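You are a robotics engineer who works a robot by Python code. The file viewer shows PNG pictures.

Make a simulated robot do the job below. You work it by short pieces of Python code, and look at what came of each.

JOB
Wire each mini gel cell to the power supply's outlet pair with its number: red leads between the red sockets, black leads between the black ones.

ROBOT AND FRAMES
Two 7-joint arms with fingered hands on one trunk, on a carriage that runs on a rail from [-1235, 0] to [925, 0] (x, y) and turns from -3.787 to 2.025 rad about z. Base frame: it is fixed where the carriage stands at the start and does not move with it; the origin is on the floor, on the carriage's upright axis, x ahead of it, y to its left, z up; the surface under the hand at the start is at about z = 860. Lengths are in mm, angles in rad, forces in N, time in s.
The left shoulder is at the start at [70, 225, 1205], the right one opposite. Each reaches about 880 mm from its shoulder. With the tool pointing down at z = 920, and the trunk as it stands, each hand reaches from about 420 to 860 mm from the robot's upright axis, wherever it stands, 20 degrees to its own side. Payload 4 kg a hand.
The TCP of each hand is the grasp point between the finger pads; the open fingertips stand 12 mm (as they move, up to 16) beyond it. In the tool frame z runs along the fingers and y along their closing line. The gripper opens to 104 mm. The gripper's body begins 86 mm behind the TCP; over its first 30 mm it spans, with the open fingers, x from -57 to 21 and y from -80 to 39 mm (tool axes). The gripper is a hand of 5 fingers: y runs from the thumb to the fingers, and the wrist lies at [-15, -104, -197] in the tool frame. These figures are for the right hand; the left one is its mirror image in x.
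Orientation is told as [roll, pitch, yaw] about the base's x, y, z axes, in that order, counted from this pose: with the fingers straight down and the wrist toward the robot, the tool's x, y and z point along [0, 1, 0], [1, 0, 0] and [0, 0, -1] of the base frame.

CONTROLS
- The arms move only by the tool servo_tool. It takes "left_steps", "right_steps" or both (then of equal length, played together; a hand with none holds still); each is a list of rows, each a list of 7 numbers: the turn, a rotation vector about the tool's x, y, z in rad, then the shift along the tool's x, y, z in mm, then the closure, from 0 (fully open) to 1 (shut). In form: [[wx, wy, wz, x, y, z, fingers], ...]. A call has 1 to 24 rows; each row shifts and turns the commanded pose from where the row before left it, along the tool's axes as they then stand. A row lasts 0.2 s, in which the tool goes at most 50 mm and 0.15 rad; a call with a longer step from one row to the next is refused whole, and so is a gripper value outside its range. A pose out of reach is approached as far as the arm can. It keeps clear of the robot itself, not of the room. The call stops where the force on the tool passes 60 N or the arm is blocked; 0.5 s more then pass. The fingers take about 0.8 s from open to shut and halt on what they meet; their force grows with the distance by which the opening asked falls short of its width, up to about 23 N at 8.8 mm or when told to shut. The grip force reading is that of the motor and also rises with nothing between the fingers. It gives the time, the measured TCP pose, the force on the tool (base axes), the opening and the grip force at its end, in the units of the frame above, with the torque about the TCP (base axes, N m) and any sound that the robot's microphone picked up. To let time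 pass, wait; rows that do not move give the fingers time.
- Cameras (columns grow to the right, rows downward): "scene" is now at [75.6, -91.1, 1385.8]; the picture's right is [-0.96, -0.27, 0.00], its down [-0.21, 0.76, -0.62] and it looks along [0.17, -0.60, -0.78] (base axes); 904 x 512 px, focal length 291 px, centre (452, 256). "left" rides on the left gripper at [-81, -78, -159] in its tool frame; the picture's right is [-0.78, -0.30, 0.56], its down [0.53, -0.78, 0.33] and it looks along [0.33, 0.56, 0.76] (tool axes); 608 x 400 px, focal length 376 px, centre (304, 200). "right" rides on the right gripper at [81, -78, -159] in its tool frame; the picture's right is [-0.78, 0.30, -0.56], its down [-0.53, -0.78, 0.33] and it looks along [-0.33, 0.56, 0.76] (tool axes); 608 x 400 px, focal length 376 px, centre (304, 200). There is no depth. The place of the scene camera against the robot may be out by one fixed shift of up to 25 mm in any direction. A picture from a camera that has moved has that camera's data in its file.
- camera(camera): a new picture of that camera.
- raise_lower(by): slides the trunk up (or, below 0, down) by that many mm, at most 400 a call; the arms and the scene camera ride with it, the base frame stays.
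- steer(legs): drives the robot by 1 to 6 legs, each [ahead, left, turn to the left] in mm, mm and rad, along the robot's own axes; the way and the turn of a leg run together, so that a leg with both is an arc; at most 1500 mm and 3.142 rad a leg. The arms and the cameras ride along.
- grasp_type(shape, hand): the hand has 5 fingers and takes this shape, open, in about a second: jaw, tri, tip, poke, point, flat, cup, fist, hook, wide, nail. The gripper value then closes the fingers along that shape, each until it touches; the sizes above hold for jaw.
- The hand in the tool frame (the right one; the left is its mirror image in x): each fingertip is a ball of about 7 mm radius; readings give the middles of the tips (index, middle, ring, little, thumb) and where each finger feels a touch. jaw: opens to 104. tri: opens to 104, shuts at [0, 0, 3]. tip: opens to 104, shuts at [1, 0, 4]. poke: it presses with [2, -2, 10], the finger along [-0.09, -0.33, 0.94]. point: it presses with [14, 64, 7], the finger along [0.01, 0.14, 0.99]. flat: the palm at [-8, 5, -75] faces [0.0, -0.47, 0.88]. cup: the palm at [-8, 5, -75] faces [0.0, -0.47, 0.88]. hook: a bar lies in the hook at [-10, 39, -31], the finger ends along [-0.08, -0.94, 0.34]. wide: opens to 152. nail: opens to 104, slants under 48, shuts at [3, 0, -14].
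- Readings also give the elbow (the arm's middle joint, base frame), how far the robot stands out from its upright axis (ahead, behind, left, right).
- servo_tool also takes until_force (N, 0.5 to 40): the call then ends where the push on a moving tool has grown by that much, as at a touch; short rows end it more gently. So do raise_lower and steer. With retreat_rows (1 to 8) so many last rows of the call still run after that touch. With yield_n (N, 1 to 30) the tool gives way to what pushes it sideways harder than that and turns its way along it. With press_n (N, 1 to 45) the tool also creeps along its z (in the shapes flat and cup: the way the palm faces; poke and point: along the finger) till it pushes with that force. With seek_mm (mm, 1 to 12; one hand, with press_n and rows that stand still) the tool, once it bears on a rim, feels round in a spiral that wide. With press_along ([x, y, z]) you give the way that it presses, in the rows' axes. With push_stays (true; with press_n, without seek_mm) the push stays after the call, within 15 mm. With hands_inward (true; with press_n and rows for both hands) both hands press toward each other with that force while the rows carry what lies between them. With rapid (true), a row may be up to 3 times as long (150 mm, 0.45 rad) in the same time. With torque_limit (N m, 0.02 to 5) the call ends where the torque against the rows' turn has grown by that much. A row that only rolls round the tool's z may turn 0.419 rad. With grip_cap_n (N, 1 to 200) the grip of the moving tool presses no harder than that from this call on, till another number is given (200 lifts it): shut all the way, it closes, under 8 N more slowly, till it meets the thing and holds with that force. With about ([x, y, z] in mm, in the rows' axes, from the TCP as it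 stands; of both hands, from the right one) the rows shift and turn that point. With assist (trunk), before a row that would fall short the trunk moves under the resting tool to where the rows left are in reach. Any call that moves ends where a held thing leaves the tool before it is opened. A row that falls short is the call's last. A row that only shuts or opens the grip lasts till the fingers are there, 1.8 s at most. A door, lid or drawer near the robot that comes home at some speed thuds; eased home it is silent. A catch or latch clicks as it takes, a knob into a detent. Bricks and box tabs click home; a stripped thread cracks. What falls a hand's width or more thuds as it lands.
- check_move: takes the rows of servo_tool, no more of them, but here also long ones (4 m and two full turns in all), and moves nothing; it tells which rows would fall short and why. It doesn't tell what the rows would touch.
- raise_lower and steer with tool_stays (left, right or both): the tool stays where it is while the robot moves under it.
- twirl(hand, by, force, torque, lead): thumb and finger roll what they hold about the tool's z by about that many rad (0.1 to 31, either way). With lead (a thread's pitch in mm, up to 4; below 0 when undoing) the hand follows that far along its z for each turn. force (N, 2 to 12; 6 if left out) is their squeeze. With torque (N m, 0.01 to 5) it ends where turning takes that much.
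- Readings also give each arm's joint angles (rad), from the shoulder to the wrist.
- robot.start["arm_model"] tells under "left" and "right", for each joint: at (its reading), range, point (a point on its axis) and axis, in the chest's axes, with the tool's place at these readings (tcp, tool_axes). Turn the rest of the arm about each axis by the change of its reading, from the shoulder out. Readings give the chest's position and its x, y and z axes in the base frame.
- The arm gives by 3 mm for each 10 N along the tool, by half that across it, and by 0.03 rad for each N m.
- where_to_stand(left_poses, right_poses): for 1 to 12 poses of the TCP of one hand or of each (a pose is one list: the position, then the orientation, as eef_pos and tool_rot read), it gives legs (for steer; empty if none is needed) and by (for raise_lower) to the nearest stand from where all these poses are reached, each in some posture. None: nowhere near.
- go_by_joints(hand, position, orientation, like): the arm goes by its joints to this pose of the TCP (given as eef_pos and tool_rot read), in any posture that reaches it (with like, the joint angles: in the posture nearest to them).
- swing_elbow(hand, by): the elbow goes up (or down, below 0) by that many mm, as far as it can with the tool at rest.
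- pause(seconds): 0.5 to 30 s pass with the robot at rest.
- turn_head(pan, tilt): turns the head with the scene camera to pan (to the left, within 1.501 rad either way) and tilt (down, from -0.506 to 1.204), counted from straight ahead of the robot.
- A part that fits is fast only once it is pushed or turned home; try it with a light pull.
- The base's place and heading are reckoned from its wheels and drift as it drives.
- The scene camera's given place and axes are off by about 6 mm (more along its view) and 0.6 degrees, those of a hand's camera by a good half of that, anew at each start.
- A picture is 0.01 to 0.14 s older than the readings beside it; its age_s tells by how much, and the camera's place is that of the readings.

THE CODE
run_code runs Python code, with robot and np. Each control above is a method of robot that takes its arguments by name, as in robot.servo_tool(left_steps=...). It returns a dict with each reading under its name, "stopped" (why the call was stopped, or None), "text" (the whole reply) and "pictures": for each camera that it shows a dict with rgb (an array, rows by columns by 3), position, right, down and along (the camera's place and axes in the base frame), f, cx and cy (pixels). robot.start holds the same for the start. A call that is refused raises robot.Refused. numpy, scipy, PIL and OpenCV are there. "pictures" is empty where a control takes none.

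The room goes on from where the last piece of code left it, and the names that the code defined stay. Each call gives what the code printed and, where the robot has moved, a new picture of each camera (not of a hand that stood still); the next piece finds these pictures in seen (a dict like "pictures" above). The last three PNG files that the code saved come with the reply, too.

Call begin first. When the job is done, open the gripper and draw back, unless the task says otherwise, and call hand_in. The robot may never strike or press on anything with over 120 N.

Request:
begin()

```text
The code runs in /workdir/runs/start0.
time_s: 0.0
left_eef_pos: [305.9, -59.4, 1178.9]
left_tool_rot: [-0.002, -0.001, 0.001]
left_wrist_force: [-0.2, -0.2, 0.2]
left_ft_torque: [-0.01, 0.01, -0.02]
left_gripper_width: 103.7
left_finger_force: 0.1
left_shape: jaw
left_fingertips: [[-6.0, 57.8, 2.8], [10.7, 59.1, 3.9], [28.4, 59.9, 0.1], [43.2, 57.0, -19.0], [0.1, -58.2, 1.6]]
left_joint angles: [2.32, 0.127, -1.45, 2.164, -1.412, 1.623, -1.093]
left_elbow: [316.0, 247.6, 1438.9]
right_eef_pos: [285.0, -349.9, 1194.4]
right_tool_rot: [0.001, 0.0, 0.0]
right_wrist_force: [-0.7, 0.0, -0.3]
right_ft_torque: [0.02, 0.02, 0.0]
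right_gripper_width: 103.7
right_finger_force: 0.1
right_shape: jaw
right_fingertips: [[5.5, 58.3, 3.5], [-11.0, 58.9, 4.0], [-28.1, 59.5, -0.8], [-42.5, 56.7, -19.4], [0.1, -59.0, 2.1]]
right_joint angles: [1.309, 1.991, -0.487, 2.463, -1.196, 1.45, -2.505]
right_elbow: [-51.3, -537.9, 1254.2]
trunk travel left (down, up): [-700.0, 240.0]
robot x, y, heading: [-2.5, -1.4, 0.004]
stands out: [1145.0, 1455.0, 318.0, 618.0]
chest position: [-0.4, 0.2, 1206.1]
chest axes: [[1.0, 0.0, 0.0], [0.0, 1.0, 0.0], [0.0, 0.0, 1.0]]
head pan, tilt: [-1.299, 0.901]
at 0 s; pictures: scene, right, left
```

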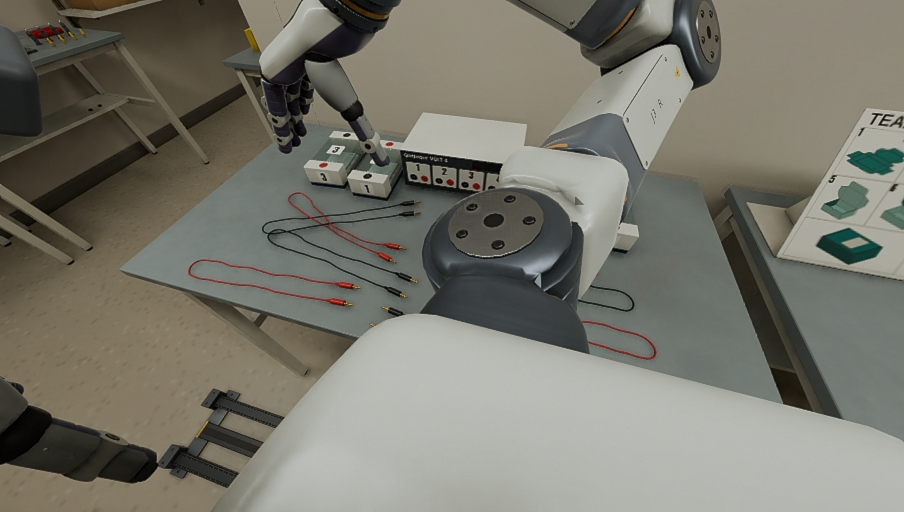

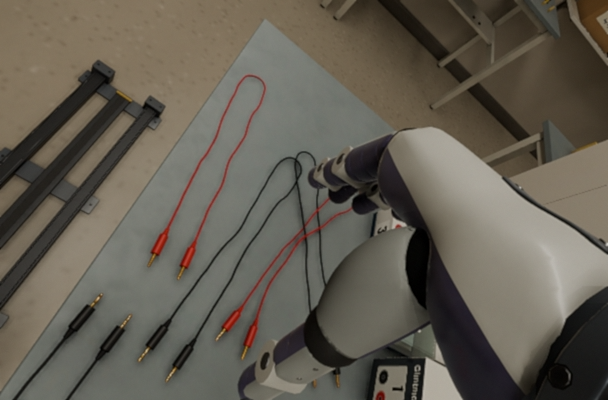

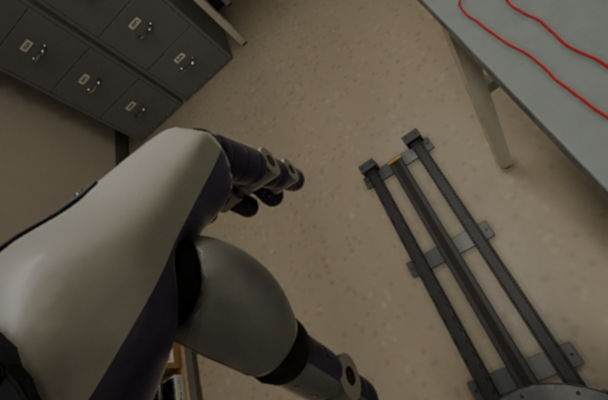

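```python
print(robot.start.keys())
for k,v in robot.start.items():
    if k not in ('pictures','text'): print(k, v)
for c,p in robot.start['pictures'].items():
    print(c, {k:v for k,v in p.items() if k!='rgb'})
print([m for m in dir(robot) if not m.startswith('_')])
```

```text
dict_keys(['stopped', 'text', 'time_s', 'left_eef_pos', 'left_tool_rot', 'left_wrist_force', 'left_ft_torque', 'left_gripper_width', 'left_finger_force', 'left_shape', 'left_fingertips', 'left_joint angles', 'left_elbow', 'right_eef_pos', 'right_tool_rot', 'right_wrist_force', 'right_ft_torque', 'right_gripper_width', 'right_finger_force', 'right_shape', 'right_fingertips', 'right_joint angles', 'right_elbow', 'trunk travel left (down, up)', 'robot x, y, heading', 'stands out', 'chest position', 'chest axes', 'head pan, tilt', 'pictures', 'arm_model'])
stopped None
time_s 0.0
left_eef_pos [305.9, -59.4, 1178.9]
left_tool_rot [-0.002, -0.001, 0.001]
left_wrist_force [-0.2, -0.2, 0.2]
left_ft_torque [-0.01, 0.01, -0.02]
left_gripper_width 103.7
left_finger_force 0.1
left_shape jaw
left_fingertips [[-6.0, 57.8, 2.8], [10.7, 59.1, 3.9], [28.4, 59.9, 0.1], [43.2, 57.0, -19.0], [0.1, -58.2, 1.6]]
left_joint angles [2.32, 0.127, -1.45, 2.164, -1.412, 1.623, -1.093]
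left_elbow [316.0, 247.6, 1438.9]
right_eef_pos [285.0, -349.9, 1194.4]
right_tool_rot [0.001, 0.0, 0.0]
right_wrist_force [-0.7, 0.0, -0.3]
right_ft_torque [0.02, 0.02, 0.0]
right_gripper_width 103.7
right_finger_force 0.1
right_shape jaw
right_fingertips [[5.5, 58.3, 3.5], [-11.0, 58.9, 4.0], [-28.1, 59.5, -0.8], [-42.5, 56.7, -19.4], [0.1, -59.0, 2.1]]
right_joint angles [1.309, 1.991, -0.487, 2.463, -1.196, 1.45, -2.505]
right_elbow [-51.3, -537.9, 1254.2]
trunk travel left (down, up) [-700.0, 240.0]
robot x, y, heading [-2.5, -1.4, 0.004]
stands out [1145.0, 1455.0, 318.0, 618.0]
chest position [-0.4, 0.2, 1206.1]
chest axes [[1.0, 0.0, 0.0], [0.0, 1.0, 0.0], [0.0, 0.0, 1.0]]
head pan, tilt [-1.299, 0.901]
arm_model {'left': {'at': [2.31902, 0.12671, -1.45089, 2.16368, -1.41249, 1.62281, -1.09293], 'range': [[-1.15192, 2.96706], [-0.40143, 2.56563], [-2.56563, 2.56563], [0.03491, 2.51327], [-2.86234, 2.86234], [-2.00713, 2.00713], [-3.00197, 3.00197]], 'point': [[70.0, 155.0, 0.0], [70.0, 225.0, 0.0], [144.1, 237.9, 68.9], [317.3, 248.2, 233.0], [288.8, 148.5, 222.1], [202.3, -44.6, 171.3], [235.4, -44.7, 127.4]], 'axis': [[0.0, -1.0, 0.0], [-0.6804, 0.0, 0.7328], [-0.727, -0.1263, -0.675], [0.6866, -0.1186, -0.7173], [0.3975, 0.8873, 0.2337], [0.7094, -0.4587, 0.5351], [-0.6019, 0.0006, 0.7986]], 'slides': [False, False, False, False, False, False, False], 'tcp': [306.8, -59.8, -25.9], 'tool_axes': [[-0.0007, 1.0, -0.0013], [1.0, 0.0007, 0.0001], [0.0001, -0.0013, -1.0]]}, 'right': {'at': [1.30935, 1.99142, -0.48642, 2.46214, -1.19625, 1.45089, -2.50455], 'range': [[-1.15192, 2.96706], [-0.40143, 2.56563], [-2.56563, 2.56563], [0.03491, 2.51327], [-2.86234, 2.86234], [-2.00713, 2.00713], [-3.00197, 3.00197]], 'point': [[70.0, -155.0, 0.0], [70.0, -225.0, 0.0], [29.7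, -318.1, 10.8], [-51.3, -539.2, 50.8], [26.3, -493.2, 103.1], [180.7, -364.8, 186.9], [213.9, -364.8, 143.0]], 'axis': [[0.0, -1.0, 0.0], [-0.2585, 0.0, -0.966], [-0.3944, -0.9129, 0.1055], [-0.6587, 0.3609, 0.6602], [0.7094, 0.5902, 0.3852], [-0.4742, 0.8041, -0.3586], [0.6025, -0.0006, -0.7981]], 'slides': [False, False, False, False, False, False, False], 'tcp': [285.3, -349.9, -10.2], 'tool_axes': [[0.0007, 1.0, -0.0002], [1.0, -0.0007, 0.0009], [0.0009, -0.0002, -1.0]]}}
scene {'position': array([  75.6,  -91.1, 1385.8]), 'right': array([-0.963 , -0.2694,  0.    ]), 'down': array([-0.2112,  0.755 , -0.6208]), 'along': array([ 0.1672, -0.5979, -0.7839]), 'f': 290.8, 'cx': 452.0, 'cy': 256.0, 'age_s': 0.045}
right {'position': array([ 206.2, -268. , 1352.3]), 'right': array([ 0.2959, -0.7757,  0.5574]), 'down': array([-0.7768, -0.5351, -0.3322]), 'along': array([ 0.556 , -0.3347, -0.7608]), 'f': 375.7, 'cx': 304.0, 'cy': 200.0, 'age_s': 0.019}
left {'position': array([ 229. , -140.8, 1337.8]), 'right': array([-0.2951, -0.7779, -0.5549]), 'down': array([-0.7771,  0.5332, -0.3343]), 'along': array([ 0.5559,  0.3326, -0.7618]), 'f': 375.7, 'cx': 304.0, 'cy': 200.0, 'age_s': 0.024}
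['Refused', 'start']
at 0 s; pictures: none, as the robot has not moved
```

```python
import numpy as np, cv2
from PIL import Image
from scipy.spatial.transform import Rotation as Rot
np.set_printoptions(precision=2, suppress=True, linewidth=160)
def ray(p,u,v):
    d=np.array(p['along'])+np.array(p['right'])*(u-p['cx'])/p['f']+np.array(p['down'])*(v-p['cy'])/p['f']
    return np.array(p['position'],float), d/np.linalg.norm(d)
def onz(p,u,v,z=860):
    o,d=ray(p,u,v); return o+d*(z-o[2])/d[2]
def proj(p,X):
    X=np.array(X,float)-np.array(p['position'])
    z=X@np.array(p['along'])
    return np.stack([p['cx']+p['f']*(X@np.array(p['right']))/z, p['cy']+p['f']*(X@np.array(p['down']))/z],-1)
def tri(obs):
    A=np.zeros((3,3));b=np.zeros(3)
    for p,u,v in obs:
        o,d=ray(p,u,v);M=np.eye(3)-np.outer(d,d);A+=M;b+=M@o
    X=np.linalg.solve(A,b)
    return X,[np.round(proj(p,X)-[u,v],1).tolist() for p,u,v in obs]
def crop(p,box,s=3,name='c.png'):
    im=Image.fromarray(p['rgb'] if isinstance(p,dict) else p).crop(box)
    im=im.resize((int(im.width*s),int(im.height*s)),Image.BICUBIC); im.save(name)
P=robot.start['pictures']
for uv in [(122,270),(310,125),(700,180),(780,398),(350,335),(350,304),(359,288),(408,297),(418,282),(396,263),(407,248),(420,213),(420,202),(322,185),(370,198),(405,184),(625,250)]:
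    print(uv,onz(P['scene'],*uv))
for uv in [(266,18),(0,385),(150,267),(180,280)]:
    print(uv,onz(P['right'],*uv))
crop(P['scene'],(250,90,560,340),4,'a.png')
```

```text
(122, 270) [ 883.14 -256.4   860.  ]
(310, 125) [ 839.5  -932.04  860.  ]
(700, 180) [-430.93 -958.02  860.  ]
(780, 398) [-418.8  -348.95  860.  ]
(350, 335) [ 322.67 -255.76  860.  ]
(350, 304) [ 354.48 -315.8   860.  ]
(359, 288) [ 354.43 -355.58  860.  ]
(408, 297) [ 246.44 -363.04  860.  ]
(418, 282) [ 239.03 -403.61  860.  ]
(396, 263) [ 304.37 -438.53  860.  ]
(407, 248) [ 296.41 -486.73  860.  ]
(420, 213) [ 306.86 -607.63  860.  ]
(420, 202) [ 321.26 -648.22  860.  ]
(322, 185) [ 615.48 -641.41  860.  ]
(370, 198) [ 458.65 -626.81  860.  ]
(405, 184) [ 388.59 -709.59  860.  ]
(625, 250) [-198.07 -618.71  860.  ]
(266, 18) [ 883.14 -265.77  860.  ]
(0, 385) [ 182.6  -257.45  860.  ]
(150, 267) [ 345.26 -320.66  860.  ]
(180, 280) [ 348.21 -361.38  860.  ]
at 0 s; pictures: a.png
```

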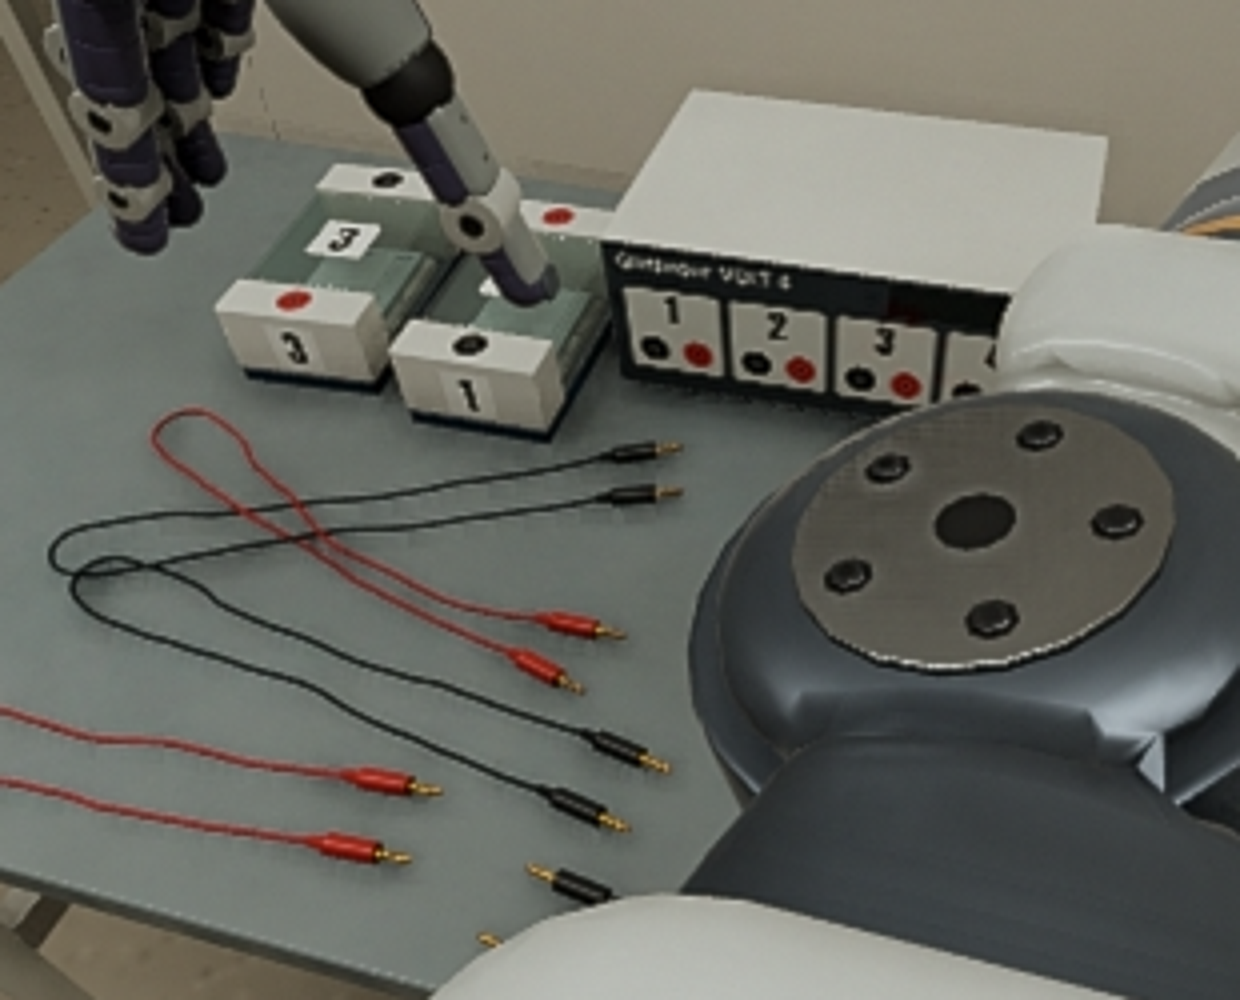

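```python
def show(r,keys=None):
    print('stopped:',r.get('stopped'))
    for k,v in r.items():
        if k in('pictures','text','stopped','arm_model'):continue
        if keys is None or any(s in k for s in keys): print(' ',k,v)
r=robot.steer(legs=[[200,0,0],[0,0,-1.575]])
show(r)
r=robot.turn_head(pan=0,tilt=0.8)
print(r['text'])
```

```text
stopped: None
  time_s 5.3
  left_eef_pos [137.7, -306.3, 1179.6]
  left_tool_rot [0.0, -0.001, -1.579]
  left_wrist_force [-0.2, 0.1, 0.3]
  left_ft_torque [-0.02, 0.02, 0.01]
  left_gripper_width 103.8
  left_finger_force 0.1
  left_shape jaw
  left_fingertips [[-6.0, 57.8, 2.8], [10.7, 59.1, 3.9], [28.4, 59.9, 0.1], [43.2, 57.0, -19.0], [0.1, -58.2, 1.6]]
  left_joint angles [2.32, 0.126, -1.45, 2.164, -1.412, 1.623, -1.093]
  left_elbow [447.8, -320.3, 1440.6]
  right_eef_pos [-150.6, -281.1, 1194.9]
  right_tool_rot [0.001, -0.003, -1.582]
  right_wrist_force [0.3, 0.2, 0.3]
  right_ft_torque [-0.01, 0.02, 0.0]
  right_gripper_width 103.7
  right_finger_force 0.0
  right_shape jaw
  right_fingertips [[5.5, 58.3, 3.5], [-11.0, 58.9, 4.0], [-28.1, 59.5, -0.8], [-42.5, 56.7, -19.4], [0.1, -59.0, 2.1]]
  right_joint angles [1.311, 1.991, -0.487, 2.463, -1.196, 1.45, -2.505]
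  right_elbow [-336.3, 55.2, 1255.1]
  trunk travel left (down, up) [-700.0, 240.0]
  robot x, y, heading [201.3, 0.9, -1.574]
  stands out [396.0, 228.0, 945.0, 1658.0]
  chest position [201.6, -0.5, 1205.1]
  chest axes [[-0.0097, -1.0, 0.0002], [1.0, -0.0097, 0.0003], [-0.0003, 0.0002, 1.0]]
  head pan, tilt [-1.299, 0.901]
time_s: 7.2
left_eef_pos: [139.3, -308.0, 1179.4]
left_tool_rot: [-0.001, -0.001, -1.579]
left_wrist_force: [-0.2, 0.4, 0.2]
left_ft_torque: [0.0, -0.01, -0.02]
left_gripper_width: 103.8
left_finger_force: 0.0
left_shape: jaw
left_fingertips: [[-6.0, 57.8, 2.8], [10.7, 59.1, 3.9], [28.4, 59.9, 0.1], [43.2, 57.0, -19.0], [0.1, -58.2, 1.6]]
left_joint angles: [2.32, 0.127, -1.45, 2.164, -1.412, 1.623, -1.093]
left_elbow: [447.8, -320.3, 1440.6]
right_eef_pos: [-150.1, -281.6, 1195.0]
right_tool_rot: [0.001, -0.001, -1.58]
right_wrist_force: [0.7, -0.4, 0.2]
right_ft_torque: [-0.01, -0.01, 0.0]
right_gripper_width: 103.7
right_finger_force: 0.1
right_shape: jaw
right_fingertips: [[5.5, 58.3, 3.5], [-11.0, 58.9, 4.0], [-28.1, 59.5, -0.8], [-42.5, 56.7, -19.4], [0.1, -59.0, 2.1]]
right_joint angles: [1.309, 1.991, -0.487, 2.463, -1.196, 1.45, -2.505]
right_elbow: [-337.0, 57.0, 1255.5]
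trunk travel left (down, up): [-700.0, 240.0]
robot x, y, heading: [201.3, 0.9, -1.572]
stands out: [397.0, 228.0, 945.0, 1658.0]
chest position: [201.9, -0.7, 1205.1]
chest axes: [[-0.0087, -1.0, 0.0], [1.0, -0.0087, 0.0], [0.0, 0.0, 1.0]]
head pan, tilt: [-0.002, 0.799]
at 7 s; pictures: scene, right, left
```

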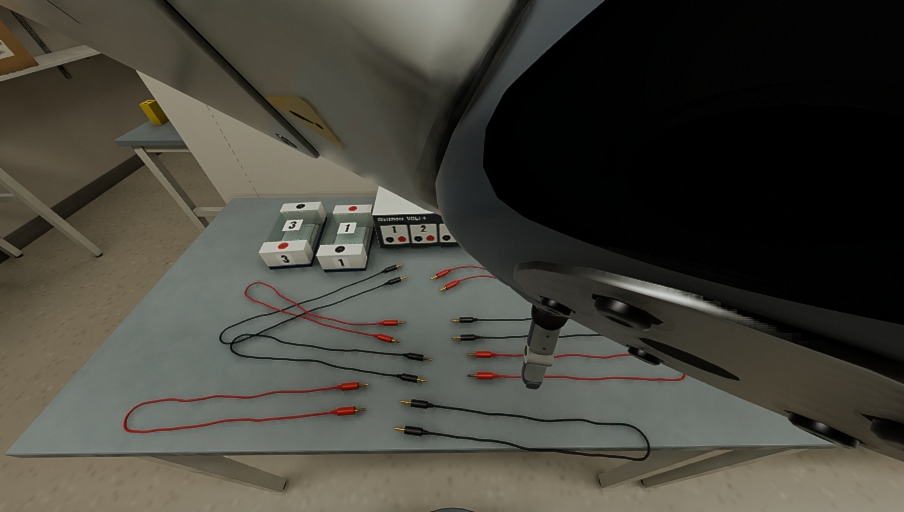

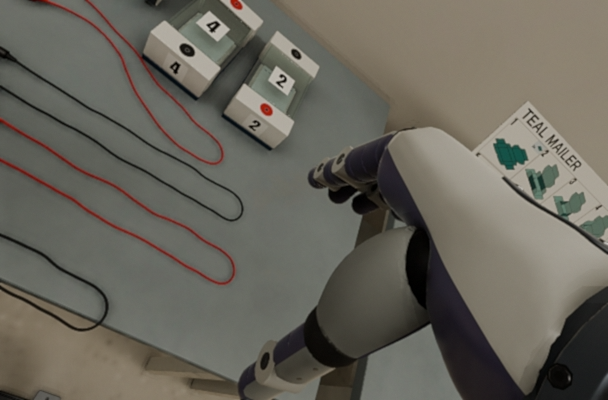

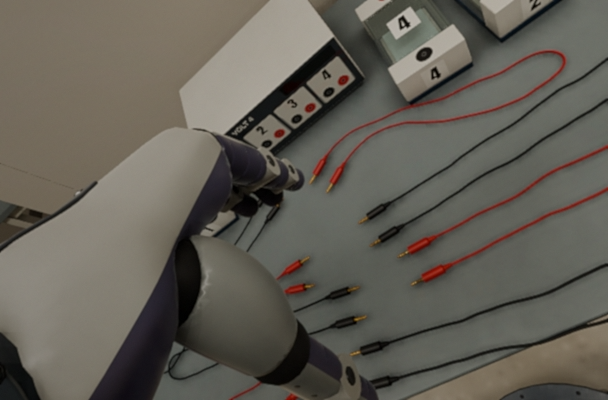

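```python
R0=np.array([[0,1,0],[1,0,0],[0,0,-1.]]).T
def rpy2R(rpy): return Rot.from_euler('xyz',rpy).as_matrix()@R0
def R2rpy(R): return Rot.from_matrix(R@R0.T).as_euler('xyz')
S={}  # last readings
def upd(r):
    for k,v in r.items():
        if k not in('pictures','text'): S[k]=v
    return r
upd(r)
def pose(h): return np.array(S[h+'_eef_pos'],float), rpy2R(S[h+'_tool_rot'])
G={'left':0.0,'right':0.0}
def rows_between(p0,Ra,p1,Rb,g,step=40,rstep=0.12,nmin=1):
    rv=Rot.from_matrix(Ra.T@Rb).as_rotvec()
    n=int(max(nmin,np.ceil(np.linalg.norm(p1-p0)/step),np.ceil(np.linalg.norm(rv)/rstep)))
    rows=[];R=Ra.copy()
    for i in range(n):
        rows.append(list(rv/n)+list(R.T@((p1-p0)/n))+[g])
        R=R@Rot.from_rotvec(rv/n).as_matrix()
    return [[float(x) for x in row] for row in rows]
p,R=pose('left')
rows=rows_between(p,R,np.array([520,-380,1180.]),rpy2R([0,0,-np.pi/2]),0)
print(robot.check_move(left_steps=rows)['text'])
```

```text
every row is in reach
left fingertips at the last pose, as now bent (base frame): [[513.0, -437.0, 1177.0], [530.0, -438.0, 1176.0], [547.0, -439.0, 1180.0], [562.0, -436.0, 1199.0], [519.0, -320.0, 1178.0]]
at 7 s; pictures: scene
```

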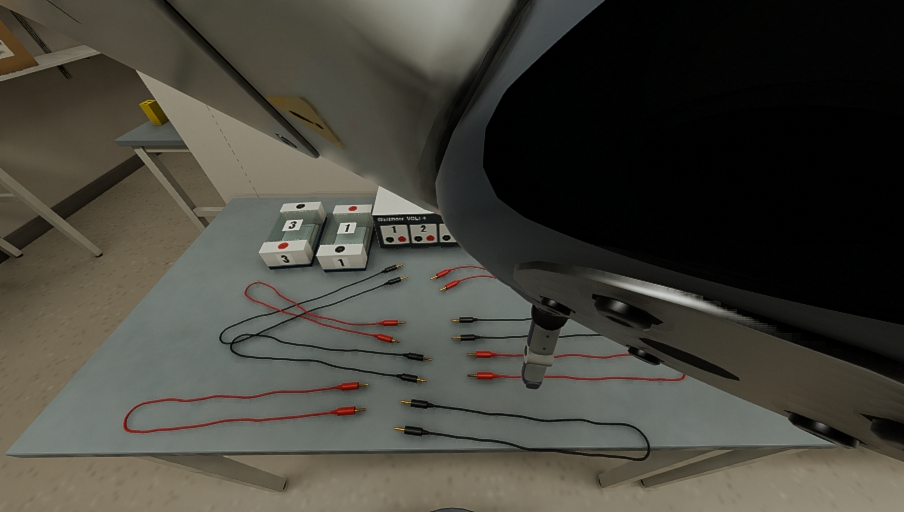

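```python
def servo(h,rows,**kw):
    r=None
    for i in range(0,len(rows),24):
        r=upd(robot.servo_tool(**{h+'_steps':rows[i:i+24]},**kw))
        if r['stopped']: print('STOP',r['stopped']);break
    return r
def move(h,p1=None,R1=None,g=None,step=40,rstep=0.12,nmin=1,**kw):
    p,R=pose(h)
    if p1 is None:p1=p
    if R1 is None:R1=R
    if g is not None: G[h]=g
    return servo(h,rows_between(p,R,np.array(p1,float),R1,G[h],step,rstep,nmin),**kw)
def st(h):
    print(h,S[h+'_eef_pos'],S[h+'_tool_rot'],'F',S[h+'_wrist_force'],'w',S[h+'_gripper_width'],'gf',S[h+'_finger_force'],'q',S[h+'_joint angles'],'elb',S[h+'_elbow'])
r=move('left',[600,-400,1150],rpy2R([0,0,-np.pi/2]))
print(r['text']); print(r['pictures'].keys())
```

```text
time_s: 10.7
left_eef_pos: [598.4, -399.0, 1149.4]
left_tool_rot: [0.003, 0.002, -1.57]
left_wrist_force: [0.1, 0.0, 0.0]
left_ft_torque: [0.01, -0.03, -0.01]
left_gripper_width: 103.8
left_finger_force: 0.0
left_shape: jaw
left_fingertips: [[-6.0, 57.8, 2.8], [10.7, 59.1, 3.9], [28.4, 59.9, 0.1], [43.2, 57.0, -19.0], [0.1, -58.2, 1.6]]
left_joint angles: [2.025, 1.688, -1.454, 2.239, -1.604, 1.504, -2.583]
left_elbow: [766.6, -54.9, 1196.0]
right_eef_pos: [-150.2, -281.6, 1194.9]
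right_tool_rot: [0.001, -0.001, -1.58]
right_wrist_force: [-0.4, -0.2, -0.7]
right_ft_torque: [0.03, 0.03, 0.02]
right_gripper_width: 103.7
right_finger_force: 0.0
right_shape: jaw
right_fingertips: [[5.5, 58.3, 3.5], [-11.0, 58.9, 4.0], [-28.1, 59.5, -0.8], [-42.5, 56.7, -19.4], [0.1, -59.0, 2.1]]
right_joint angles: [1.304, 1.984, -0.473, 2.456, -1.192, 1.461, -2.503]
right_elbow: [-338.5, 52.0, 1252.2]
left joints allow a turn about the tool's z of: [0.349, -0.873]
trunk travel left (down, up): [-700.0, 240.0]
robot x, y, heading: [201.3, 0.9, -1.572]
stands out: [471.0, 228.0, 945.0, 1658.0]
chest position: [202.2, 0.2, 1202.4]
chest axes: [[-0.0087, -1.0, 0.0], [1.0, -0.0087, 0.0001], [-0.0001, 0.0, 1.0]]
head pan, tilt: [-0.002, 0.799]
dict_keys([])
at 11 s; pictures: scene, left
```

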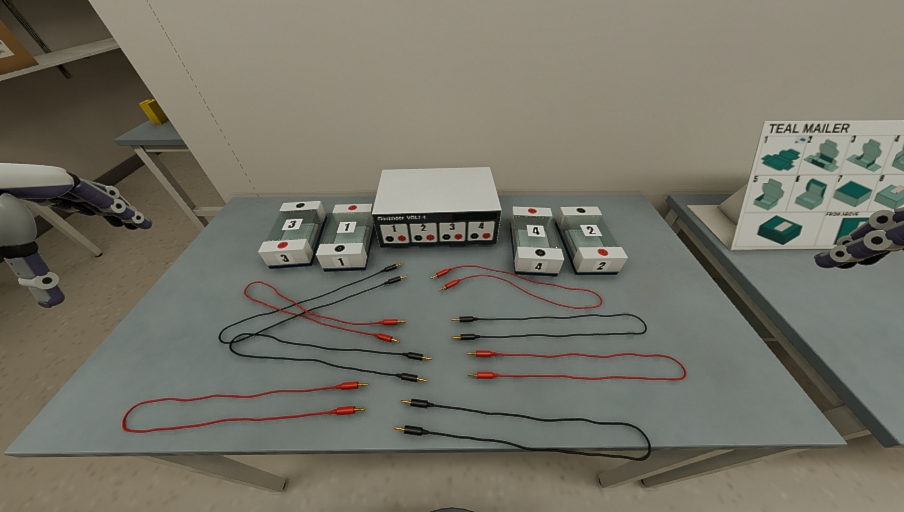

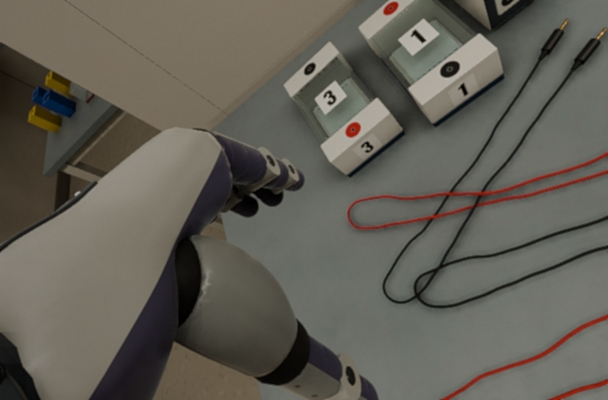

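```python
sc0=seen['scene']; L0=seen['left']
print({k:v for k,v in sc0.items() if k!='rgb'})
crop(sc0,(240,150,640,300),4,'a.png')
crop(sc0,(100,250,470,470),4,'b.png')
crop(sc0,(380,250,700,470),4,'c.png')
```

```text
{'position': array([ 200. , -152.2, 1393.2]), 'right': array([-1.  ,  0.01, -0.  ]), 'down': array([ 0.01,  0.72, -0.7 ]), 'along': array([-0.01, -0.7 , -0.72]), 'f': 290.8, 'cx': 452.0, 'cy': 256.0, 'age_s': 0.017}
at 11 s; pictures: a.png, b.png, c.png
```

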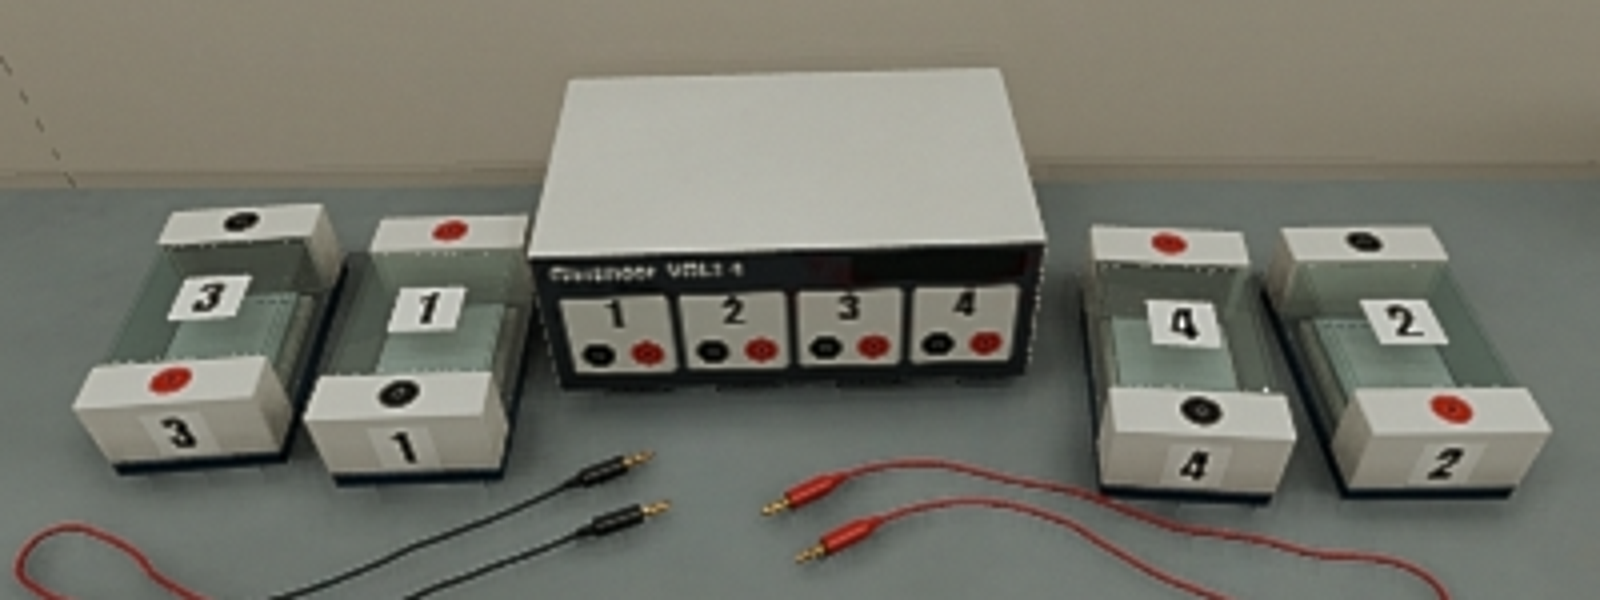

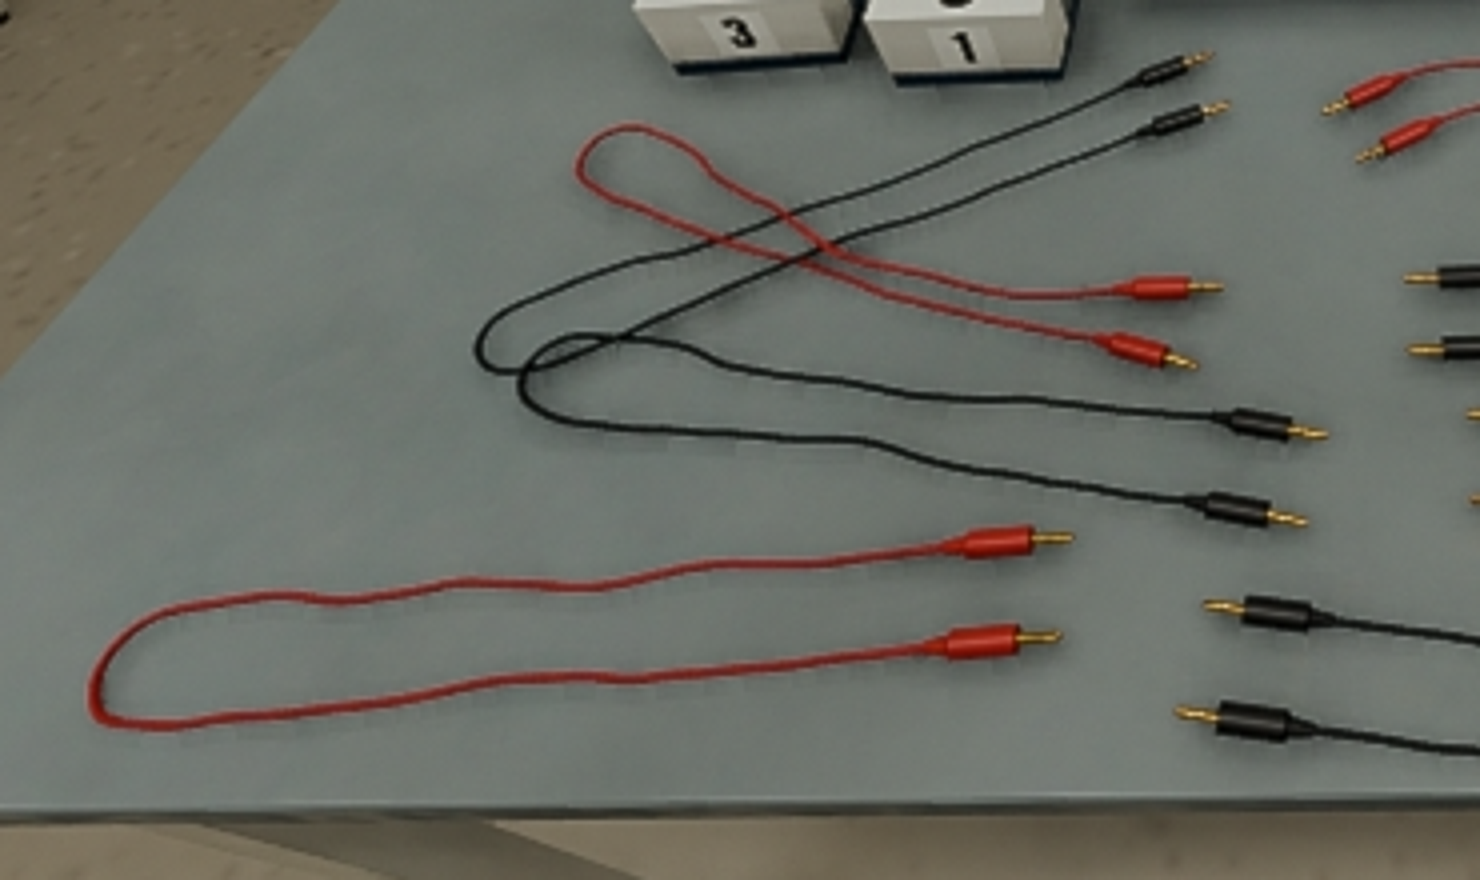

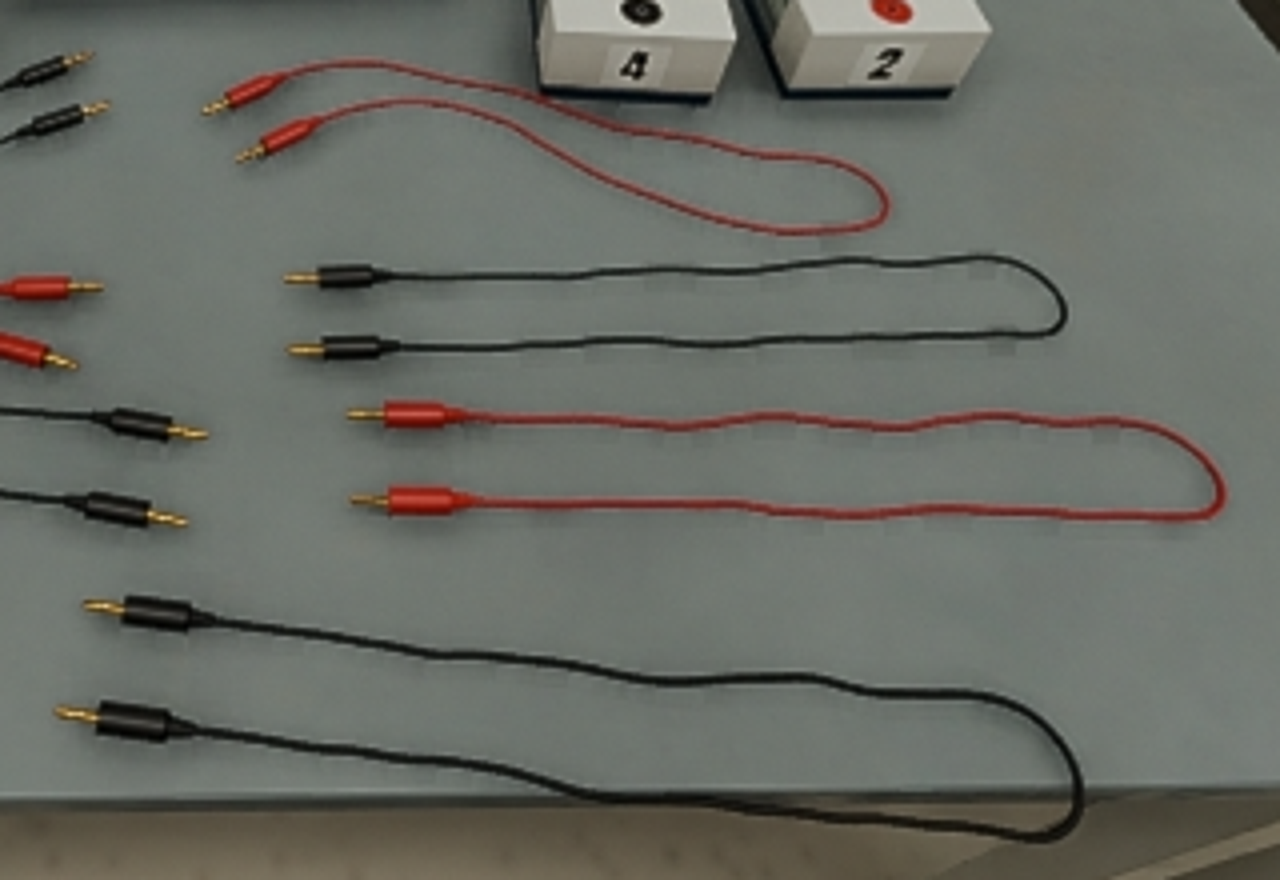

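```python
r=move('right',[-60,-400,1150],rpy2R([0,0,-np.pi/2])); st('right')
for shape in ['tip','nail','tri']:
    r=upd(robot.grasp_type(shape=shape,hand='right'))
    print(shape)
    for g in [0,0.5,0.7,0.8,0.88,1.0]:
        r=servo('right',[[0,0,0,0,0,0,g]])
        print('  ',g,S['right_gripper_width'],S['right_finger_force'],S['right_fingertips'])
    servo('right',[[0,0,0,0,0,0,0.6]])
r=upd(robot.grasp_type(shape='tip',hand='right'))
r=servo('right',[[0,0,0,0,0,0,0.85]]);G['right']=0.85
print(r['text'])
```

```text
right [-57.1, -400.2, 1152.1] [0.002, 0.003, -1.569] F [-0.4, -0.3, 0.0] w 103.7 gf 0.0 q [1.339, 1.178, -0.679, 2.409, -1.73, 1.822, -2.079] elb [-335.3, -205.9, 1187.2]
tip
   0 103.9 0.0 [[0.3, 58.5, 2.8], [-9.1, -2.5, -47.1], [-25.0, -7.1, -54.9], [-35.7, -9.0, -60.9], [0.0, -60.2, 1.1]]
   0.5 50.8 0.1 [[-0.2, 33.5, 3.8], [-9.0, -4.4, -46.2], [-25.0, -7.1, -54.9], [-35.8, -8.1, -62.8], [-0.3, -33.7, 3.4]]
   0.7 28.3 0.0 [[-0.3, 22.1, 3.8], [-9.0, -4.4, -46.2], [-25.0, -7.1, -54.9], [-37.2, -8.1, -60.8], [0.3, -22.9, 2.4]]
   0.8 21.4 0.1 [[0.4, 17.4, 3.8], [-9.0, -4.4, -46.2], [-25.0, -7.1, -54.9], [-35.8, -7.9, -62.2], [0.6, -17.2, 2.3]]
   0.88 12.1 0.0 [[1.3, 13.0, 4.8], [-8.7, -3.9, -47.8], [-25.0, -7.1, -54.9], [-35.8, -7.9, -62.2], [-0.1, -12.8, 2.6]]
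   1.0 0.3 23.2 [[2.3, 3.0, 3.1], [-8.6, -4.2, -50.4], [-25.3, -7.5, -57.7], [-36.1, -7.4, -65.4], [-1.1, -3.3, 2.6]]
nail
   0 91.0 0.0 [[0.6, 58.5, 2.4], [-8.6, -4.2, -47.4], [-25.5, -7.0, -54.8], [-36.3, -8.5, -61.4], [0.3, -58.8, 1.3]]
   0.5 52.5 0.1 [[0.4, 30.8, -11.3], [-8.1, -4.1, -46.8], [-25.5, -7.0, -54.8], [-37.2, -9.1, -61.8], [1.1, -33.3, -12.1]]
   0.7 30.9 0.0 [[1.9, 22.0, -14.5], [-8.5, -3.8, -46.8], [-25.5, -7.0, -54.8], [-37.2, -9.1, -61.8], [2.3, -23.3, -14.9]]
   0.8 19.9 0.1 [[1.3, 18.0, -12.9], [-8.5, -3.8, -46.8], [-25.5, -7.0, -54.8], [-36.3, -8.2, -61.6], [2.2, -17.2, -15.0]]
   0.88 12.0 0.0 [[3.2, 12.6, -13.3], [-8.5, -3.8, -46.8], [-25.7, -7.2, -55.5], [-36.3, -8.2, -61.6], [3.2, -13.6, -15.3]]
   1.0 0.3 23.3 [[3.9, 3.3, -13.7], [-8.7, -4.4, -49.4], [-25.1, -6.9, -58.0], [-36.1, -8.4, -63.5], [2.8, -6.7, -14.7]]
tri
   0 98.1 0.0 [[9.5, 58.8, 3.1], [-7.9, 58.6, 3.4], [-23.2, -7.0, -55.0], [-36.4, -7.9, -62.0], [-0.4, -58.6, 1.8]]
   0.5 51.1 0.0 [[9.3, 33.2, 3.6], [-9.2, 32.7, 3.9], [-24.0, -6.9, -54.9], [-36.8, -8.2, -61.9], [-0.3, -32.2, 3.6]]
   0.7 32.7 0.2 [[9.0, 22.4, 4.5], [-9.2, 22.6, 3.9], [-25.0, -6.6, -56.6], [-35.7, -7.9, -61.8], [0.2, -23.4, 2.6]]
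   0.8 19.1 0.0 [[8.0, 16.9, 4.3], [-8.7, 17.0, 3.9], [-25.0, -6.6, -56.6], [-35.7, -7.9, -61.8], [-0.2, -17.2, 2.9]]
   0.88 12.6 0.0 [[9.0, 12.9, 4.5], [-9.4, 14.1, 4.3], [-25.0, -6.6, -56.6], [-35.7, -7.9, -61.8], [0.5, -13.5, 3.2]]
   1.0 0.1 22.9 [[8.8, 1.4, 3.4], [-9.2, 1.5, 2.6], [-25.5, -6.8, -58.2], [-35.2, -8.0, -64.3], [0.3, -2.8, 1.7]]
time_s: 42.4
left_eef_pos: [598.6, -399.0, 1149.2]
left_tool_rot: [0.003, 0.002, -1.57]
left_wrist_force: [-0.3, 1.2, 0.5]
left_mean force: [-0.08, 0.02, -0.07]
left_ft_torque: [-0.01, -0.02, -0.01]
left_gripper_width: 103.8
left_finger_force: 0.0
left_shape: jaw
left_fingertips: [[-6.0, 57.8, 2.8], [10.7, 59.1, 3.9], [28.4, 59.9, 0.1], [43.2, 57.0, -19.0], [0.1, -58.2, 1.6]]
left_joint angles: [2.087, 1.688, -1.513, 2.239, -1.607, 1.511, -2.583]
left_elbow: [765.4, -56.2, 1194.3]
right_eef_pos: [-56.9, -400.0, 1151.9]
right_tool_rot: [0.004, 0.002, -1.569]
right_wrist_force: [0.0, -0.1, -0.2]
right_mean force: [0.16, -0.24, -0.11]
right_ft_torque: [0.0, 0.01, 0.01]
right_gripper_width: 13.0
right_finger_force: 0.0
right_shape: tip
right_fingertips: [[1.6, 13.0, 4.2], [-7.9, -3.6, -46.8], [-25.8, -5.8, -56.2], [-36.1, -7.2, -62.1], [-0.5, -14.2, 3.6]]
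right_joint angles: [1.337, 1.182, -0.675, 2.412, -1.73, 1.82, -2.077]
right_elbow: [-336.1, -206.8, 1183.8]
right joints allow a turn about the tool's z of: [5.411, -0.698]
trunk travel left (down, up): [-700.0, 240.0]
robot x, y, heading: [201.3, 0.9, -1.572]
stands out: [471.0, 228.0, 945.0, 1658.0]
chest position: [201.9, -0.4, 1201.9]
chest axes: [[-0.0087, -1.0, 0.0], [1.0, -0.0087, 0.0], [0.0, 0.0, 1.0]]
head pan, tilt: [-0.002, 0.799]
at 42 s; pictures: scene, right
```

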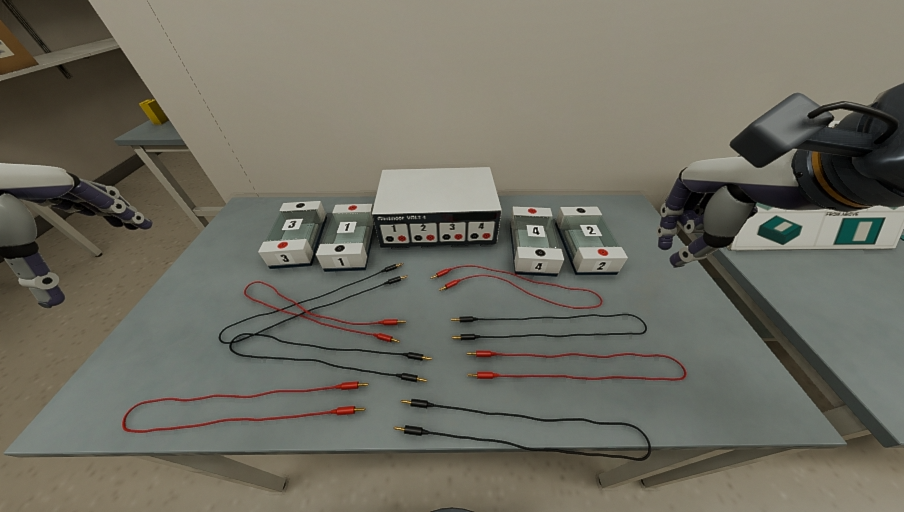

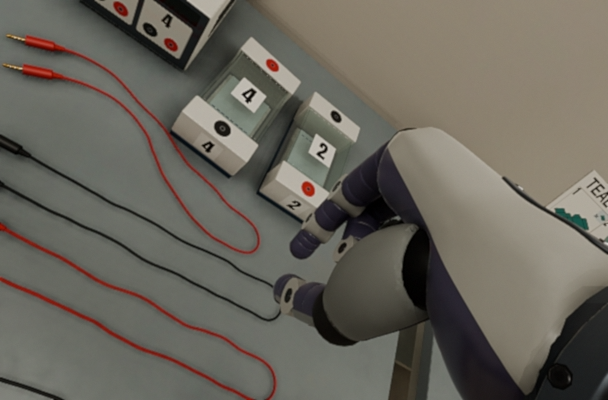

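```python
AM=robot.start['arm_model']
def rotm(a,t):
    K=np.array([[0,-a[2],a[1]],[a[2],0,-a[0]],[-a[1],a[0],0]]);return np.eye(3)+np.sin(t)*K+(1-np.cos(t))*K@K
MD={}
for h in AM:
    m=AM[h];ax=np.array(m['axis']);ax/=np.linalg.norm(ax,axis=1)[:,None]
    Rt=Rot.from_matrix(np.array(m['tool_axes']).T).as_matrix()
    MD[h]=dict(at=np.array(m['at']),rng=np.array(m['range']),pt=np.array(m['point']),ax=ax,tcp=np.array(m['tcp']),Rt=Rt)
def fk(h,q,full=False):
    m=MD[h];R=np.eye(3);t=np.zeros(3);pts=[];axs=[]
    for i in range(7):
        pts.append(R@m['pt'][i]+t);axs.append(R@m['ax'][i])
        Ri=rotm(m['ax'][i],q[i]-m['at'][i]);ti=m['pt'][i]-Ri@m['pt'][i]
        t=R@ti+t;R=R@Ri
    if full:return R@m['tcp']+t,R@m['Rt'],np.array(pts),np.array(axs)
    return R@m['tcp']+t,R@m['Rt']
def chest(): return np.array(S['chest position']),np.array(S['chest axes']).T
c,C=chest()
for h in MD:
    p,R,pts,axs=fk(h,S[h+'_joint angles'],True)
    print(h,C@p+c,S[h+'_eef_pos'],R2rpy(C@R),S[h+'_tool_rot'])
    print((pts-p)@R,'\n',axs@R)
def L(pts,z=862): 
    X=np.array([onz(sc0,u,v,z) for u,v in pts]);return np.linalg.norm(np.diff(X,axis=0),axis=1).sum()
fb=lambda x,y:(100+x/4-.5,250+y/4-.5)
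fc=lambda x,y:(380+x/4-.5,250+y/4-.5)
fa=lambda x,y:(240+x/4-.5,150+y/4-.5)
leads={'LR1':[fb(*a) for a in [(945,548),(700,566),(600,587),(470,583),(280,597),(160,613),(100,670),(105,718),(180,725),(400,697),(550,676),(640,678),(925,648)]],
'LB1':[fb(*a) for a in [(1210,415),(920,395),(730,365),(680,345),(580,337),(525,370),(530,405),(580,425),(860,440),(960,467),(1185,500)]],
'LR2':[fb(*a) for a in [(1115,290),(1020,296),(840,253),(720,180),(680,142),(630,127),(580,160),(610,195),(800,265),(900,297),(1095,338)]],
'LB2':[fb(*a) for a in [(1125,85),(900,178),(630,265),(510,308),(478,345),(500,372),(570,360),(830,245),(1000,188),(1140,132)]],
'RR1':[fc(*a) for a in [(290,75),(360,62),(530,95),(620,128),(750,153),(840,162),(887,200),(860,228),(780,230),(600,175),(500,120),(410,100),(325,118)]],
'RB1':[fc(*a) for a in [(395,275),(850,260),(1000,258),(1050,285),(1063,320),(1030,335),(400,346)]],
'RR2':[fc(*a) for a in [(470,416),(680,426),(780,416),(900,427),(1000,415),(1140,424),(1200,455),(1222,500),(1190,517),(850,514),(475,501)]],
'RB2':[fc(*a) for a in [(215,620),(440,655),(680,682),(810,678),(880,692),(990,697),(1060,745),(1080,810),(1040,838),(600,795),(480,765),(195,728)]]}
for k,v in leads.items(): print(k,round(L(v)),onz(sc0,*v[0],866),onz(sc0,*v[-1],866))
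for a in [(1074,537),(1032,539),(968,544),(945,548),(1000,527),(1000,556)]: print(onz(sc0,*fb(*a),866))
for a in [(565,390),(1027,375),(115,472),(285,462),(335,487),(503,480),(1100,495),(1272,503),(1343,497),(1512,497)]: print('base',onz(sc0,*fa(*a),860))
```

```text
left [ 599.07 -398.44 1148.44] [598.6, -399.0, 1149.2] [ 0.    0.   -1.57] [0.003, 0.002, -1.57]
[[-242.82 -326.71  -53.07]
 [-172.82 -326.13  -52.97]
 [ -71.44 -335.69  -46.97]
 [ 167.29 -341.16  -43.72]
 [ 130.04 -259.42  -96.67]
 [  14.95 -104.52 -197.2 ]
 [  14.95  -71.37 -153.33]] 
 [[-1.   -0.01 -0.  ]
 [ 0.01 -0.5  -0.87]
 [-0.99  0.09 -0.06]
 [ 0.    0.54  0.84]
 [ 0.53 -0.71  0.46]
 [ 0.85  0.42 -0.32]
 [-0.   -0.6  -0.8 ]]
right [ -57.72 -399.46 1149.99] [-56.9, -400.0, 1151.9] [ 0.   -0.   -1.57] [0.004, 0.002, -1.569]
[[ 103.57 -330.54  -51.87]
 [  33.57 -331.02  -52.08]
 [ -61.15 -294.12  -43.41]
 [-277.34 -192.91  -35.59]
 [-199.46 -153.8   -92.84]
 [ -15.03 -104.4  -197.2 ]
 [ -14.98  -71.25 -153.26]] 
 [[-1.   -0.01 -0.  ]
 [-0.   -0.23  0.97]
 [-0.93  0.36  0.09]
 [-0.29 -0.56 -0.78]
 [ 0.85  0.23 -0.48]
 [ 0.48 -0.7   0.53]
 [-0.    0.6   0.8 ]]
LR1 702 [ 402.79 -346.01  866.  ] [ 400.26 -305.61  866.  ]
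LB1 702 [ 292.94 -406.49  866.  ] [ 299.81 -366.07  866.  ]
LR2 700 [ 349.61 -475.15  866.  ] [ 355.05 -447.73  866.  ]
LB2 705 [ 367.1  -616.33  866.  ] [ 352.57 -579.94  866.  ]
RR1 703 [ 195.41 -622.66  866.  ] [ 175.21 -588.67  866.  ]
RB1 711 [ 141.88 -482.03  866.  ] [ 142.36 -441.18  866.  ]
RR2 710 [ 111.78 -404.17  866.  ] [ 114.28 -363.76  866.  ]
RB2 715 [ 230.14 -314.75  866.  ] [ 236.7  -274.73  866.  ]
[ 346.93 -350.18  866.  ]
[ 365.34 -349.5   866.  ]
[ 393.1  -347.63  866.  ]
[ 402.79 -346.01  866.  ]
[ 380.72 -354.87  866.  ]
[ 377.78 -342.36  866.  ]
base [ 382.37 -704.89  860.  ]
base [  76.35 -716.19  860.  ]
base [ 647.64 -635.05  860.  ]
base [ 545.76 -642.35  860.  ]
base [ 508.59 -621.4   860.  ]
base [ 407.56 -626.06  860.  ]
base [  44.49 -610.31  860.  ]
base [ -57.76 -602.95  860.  ]
base [-101.83 -607.24  860.  ]
base [-203.75 -606.22  860.  ]
at 42 s; pictures: none, as the robot has not moved
```

```python
def chk(h,p1,R1):
    p,R=pose(h)
    rows=rows_between(p,R,np.array(p1,float),R1,G[h],step=60,rstep=0.2)
    return robot.check_move(**{h+'_steps':rows})['text']
print(chk('right',[150,-480,1330],rpy2R([0,0,-np.pi/2])))
r=move('right',[150,-480,1330],rpy2R([0,0,-np.pi/2])); st('right')
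upd(robot.turn_head(pan=0,tilt=0.2))
p=robot.camera(camera='scene')['pictures']['scene']
def overlay_grid(p,h,name,box=None,s=5):
    P,R=pose(h);c=proj(p,P)
    if box is None: box=(int(c[0]-90),int(c[1]-130),int(c[0]+110),int(c[1]+40))
    im=np.array(Image.fromarray(p['rgb']).crop(box).resize(((box[2]-box[0])*s,(box[3]-box[1])*s),Image.BICUBIC))
    for x in range(-60,61,20):
        for z in range(-100,21,20):
            u=(proj(p,P+R@np.array([x,0,z]))-box[:2])*s
            cv2.circle(im,(int(u[0]),int(u[1])),3,(255,0,0) if (x,z)!=(0,0) else (0,255,0),-1)
    Image.fromarray(im).save(name)
overlay_grid(p,'right','a.png')
```

```text
every row is in reach
right fingertips at the last pose, as now bent (base frame): [[147.0, -494.0, 1323.0], [138.0, -477.0, 1374.0], [122.0, -474.0, 1383.0], [111.0, -472.0, 1389.0], [146.0, -467.0, 1324.0]]
right [147.8, -480.8, 1326.6] [-0.003, -0.001, -1.572] F [-0.4, -0.2, 0.8] w 13.5 gf 0.0 q [2.206, 0.44, -1.349, 1.674, -1.559, 1.785, -1.915] elb [-155.5, -319.4, 1395.9]
at 46 s; pictures: scene, right, a.png
```

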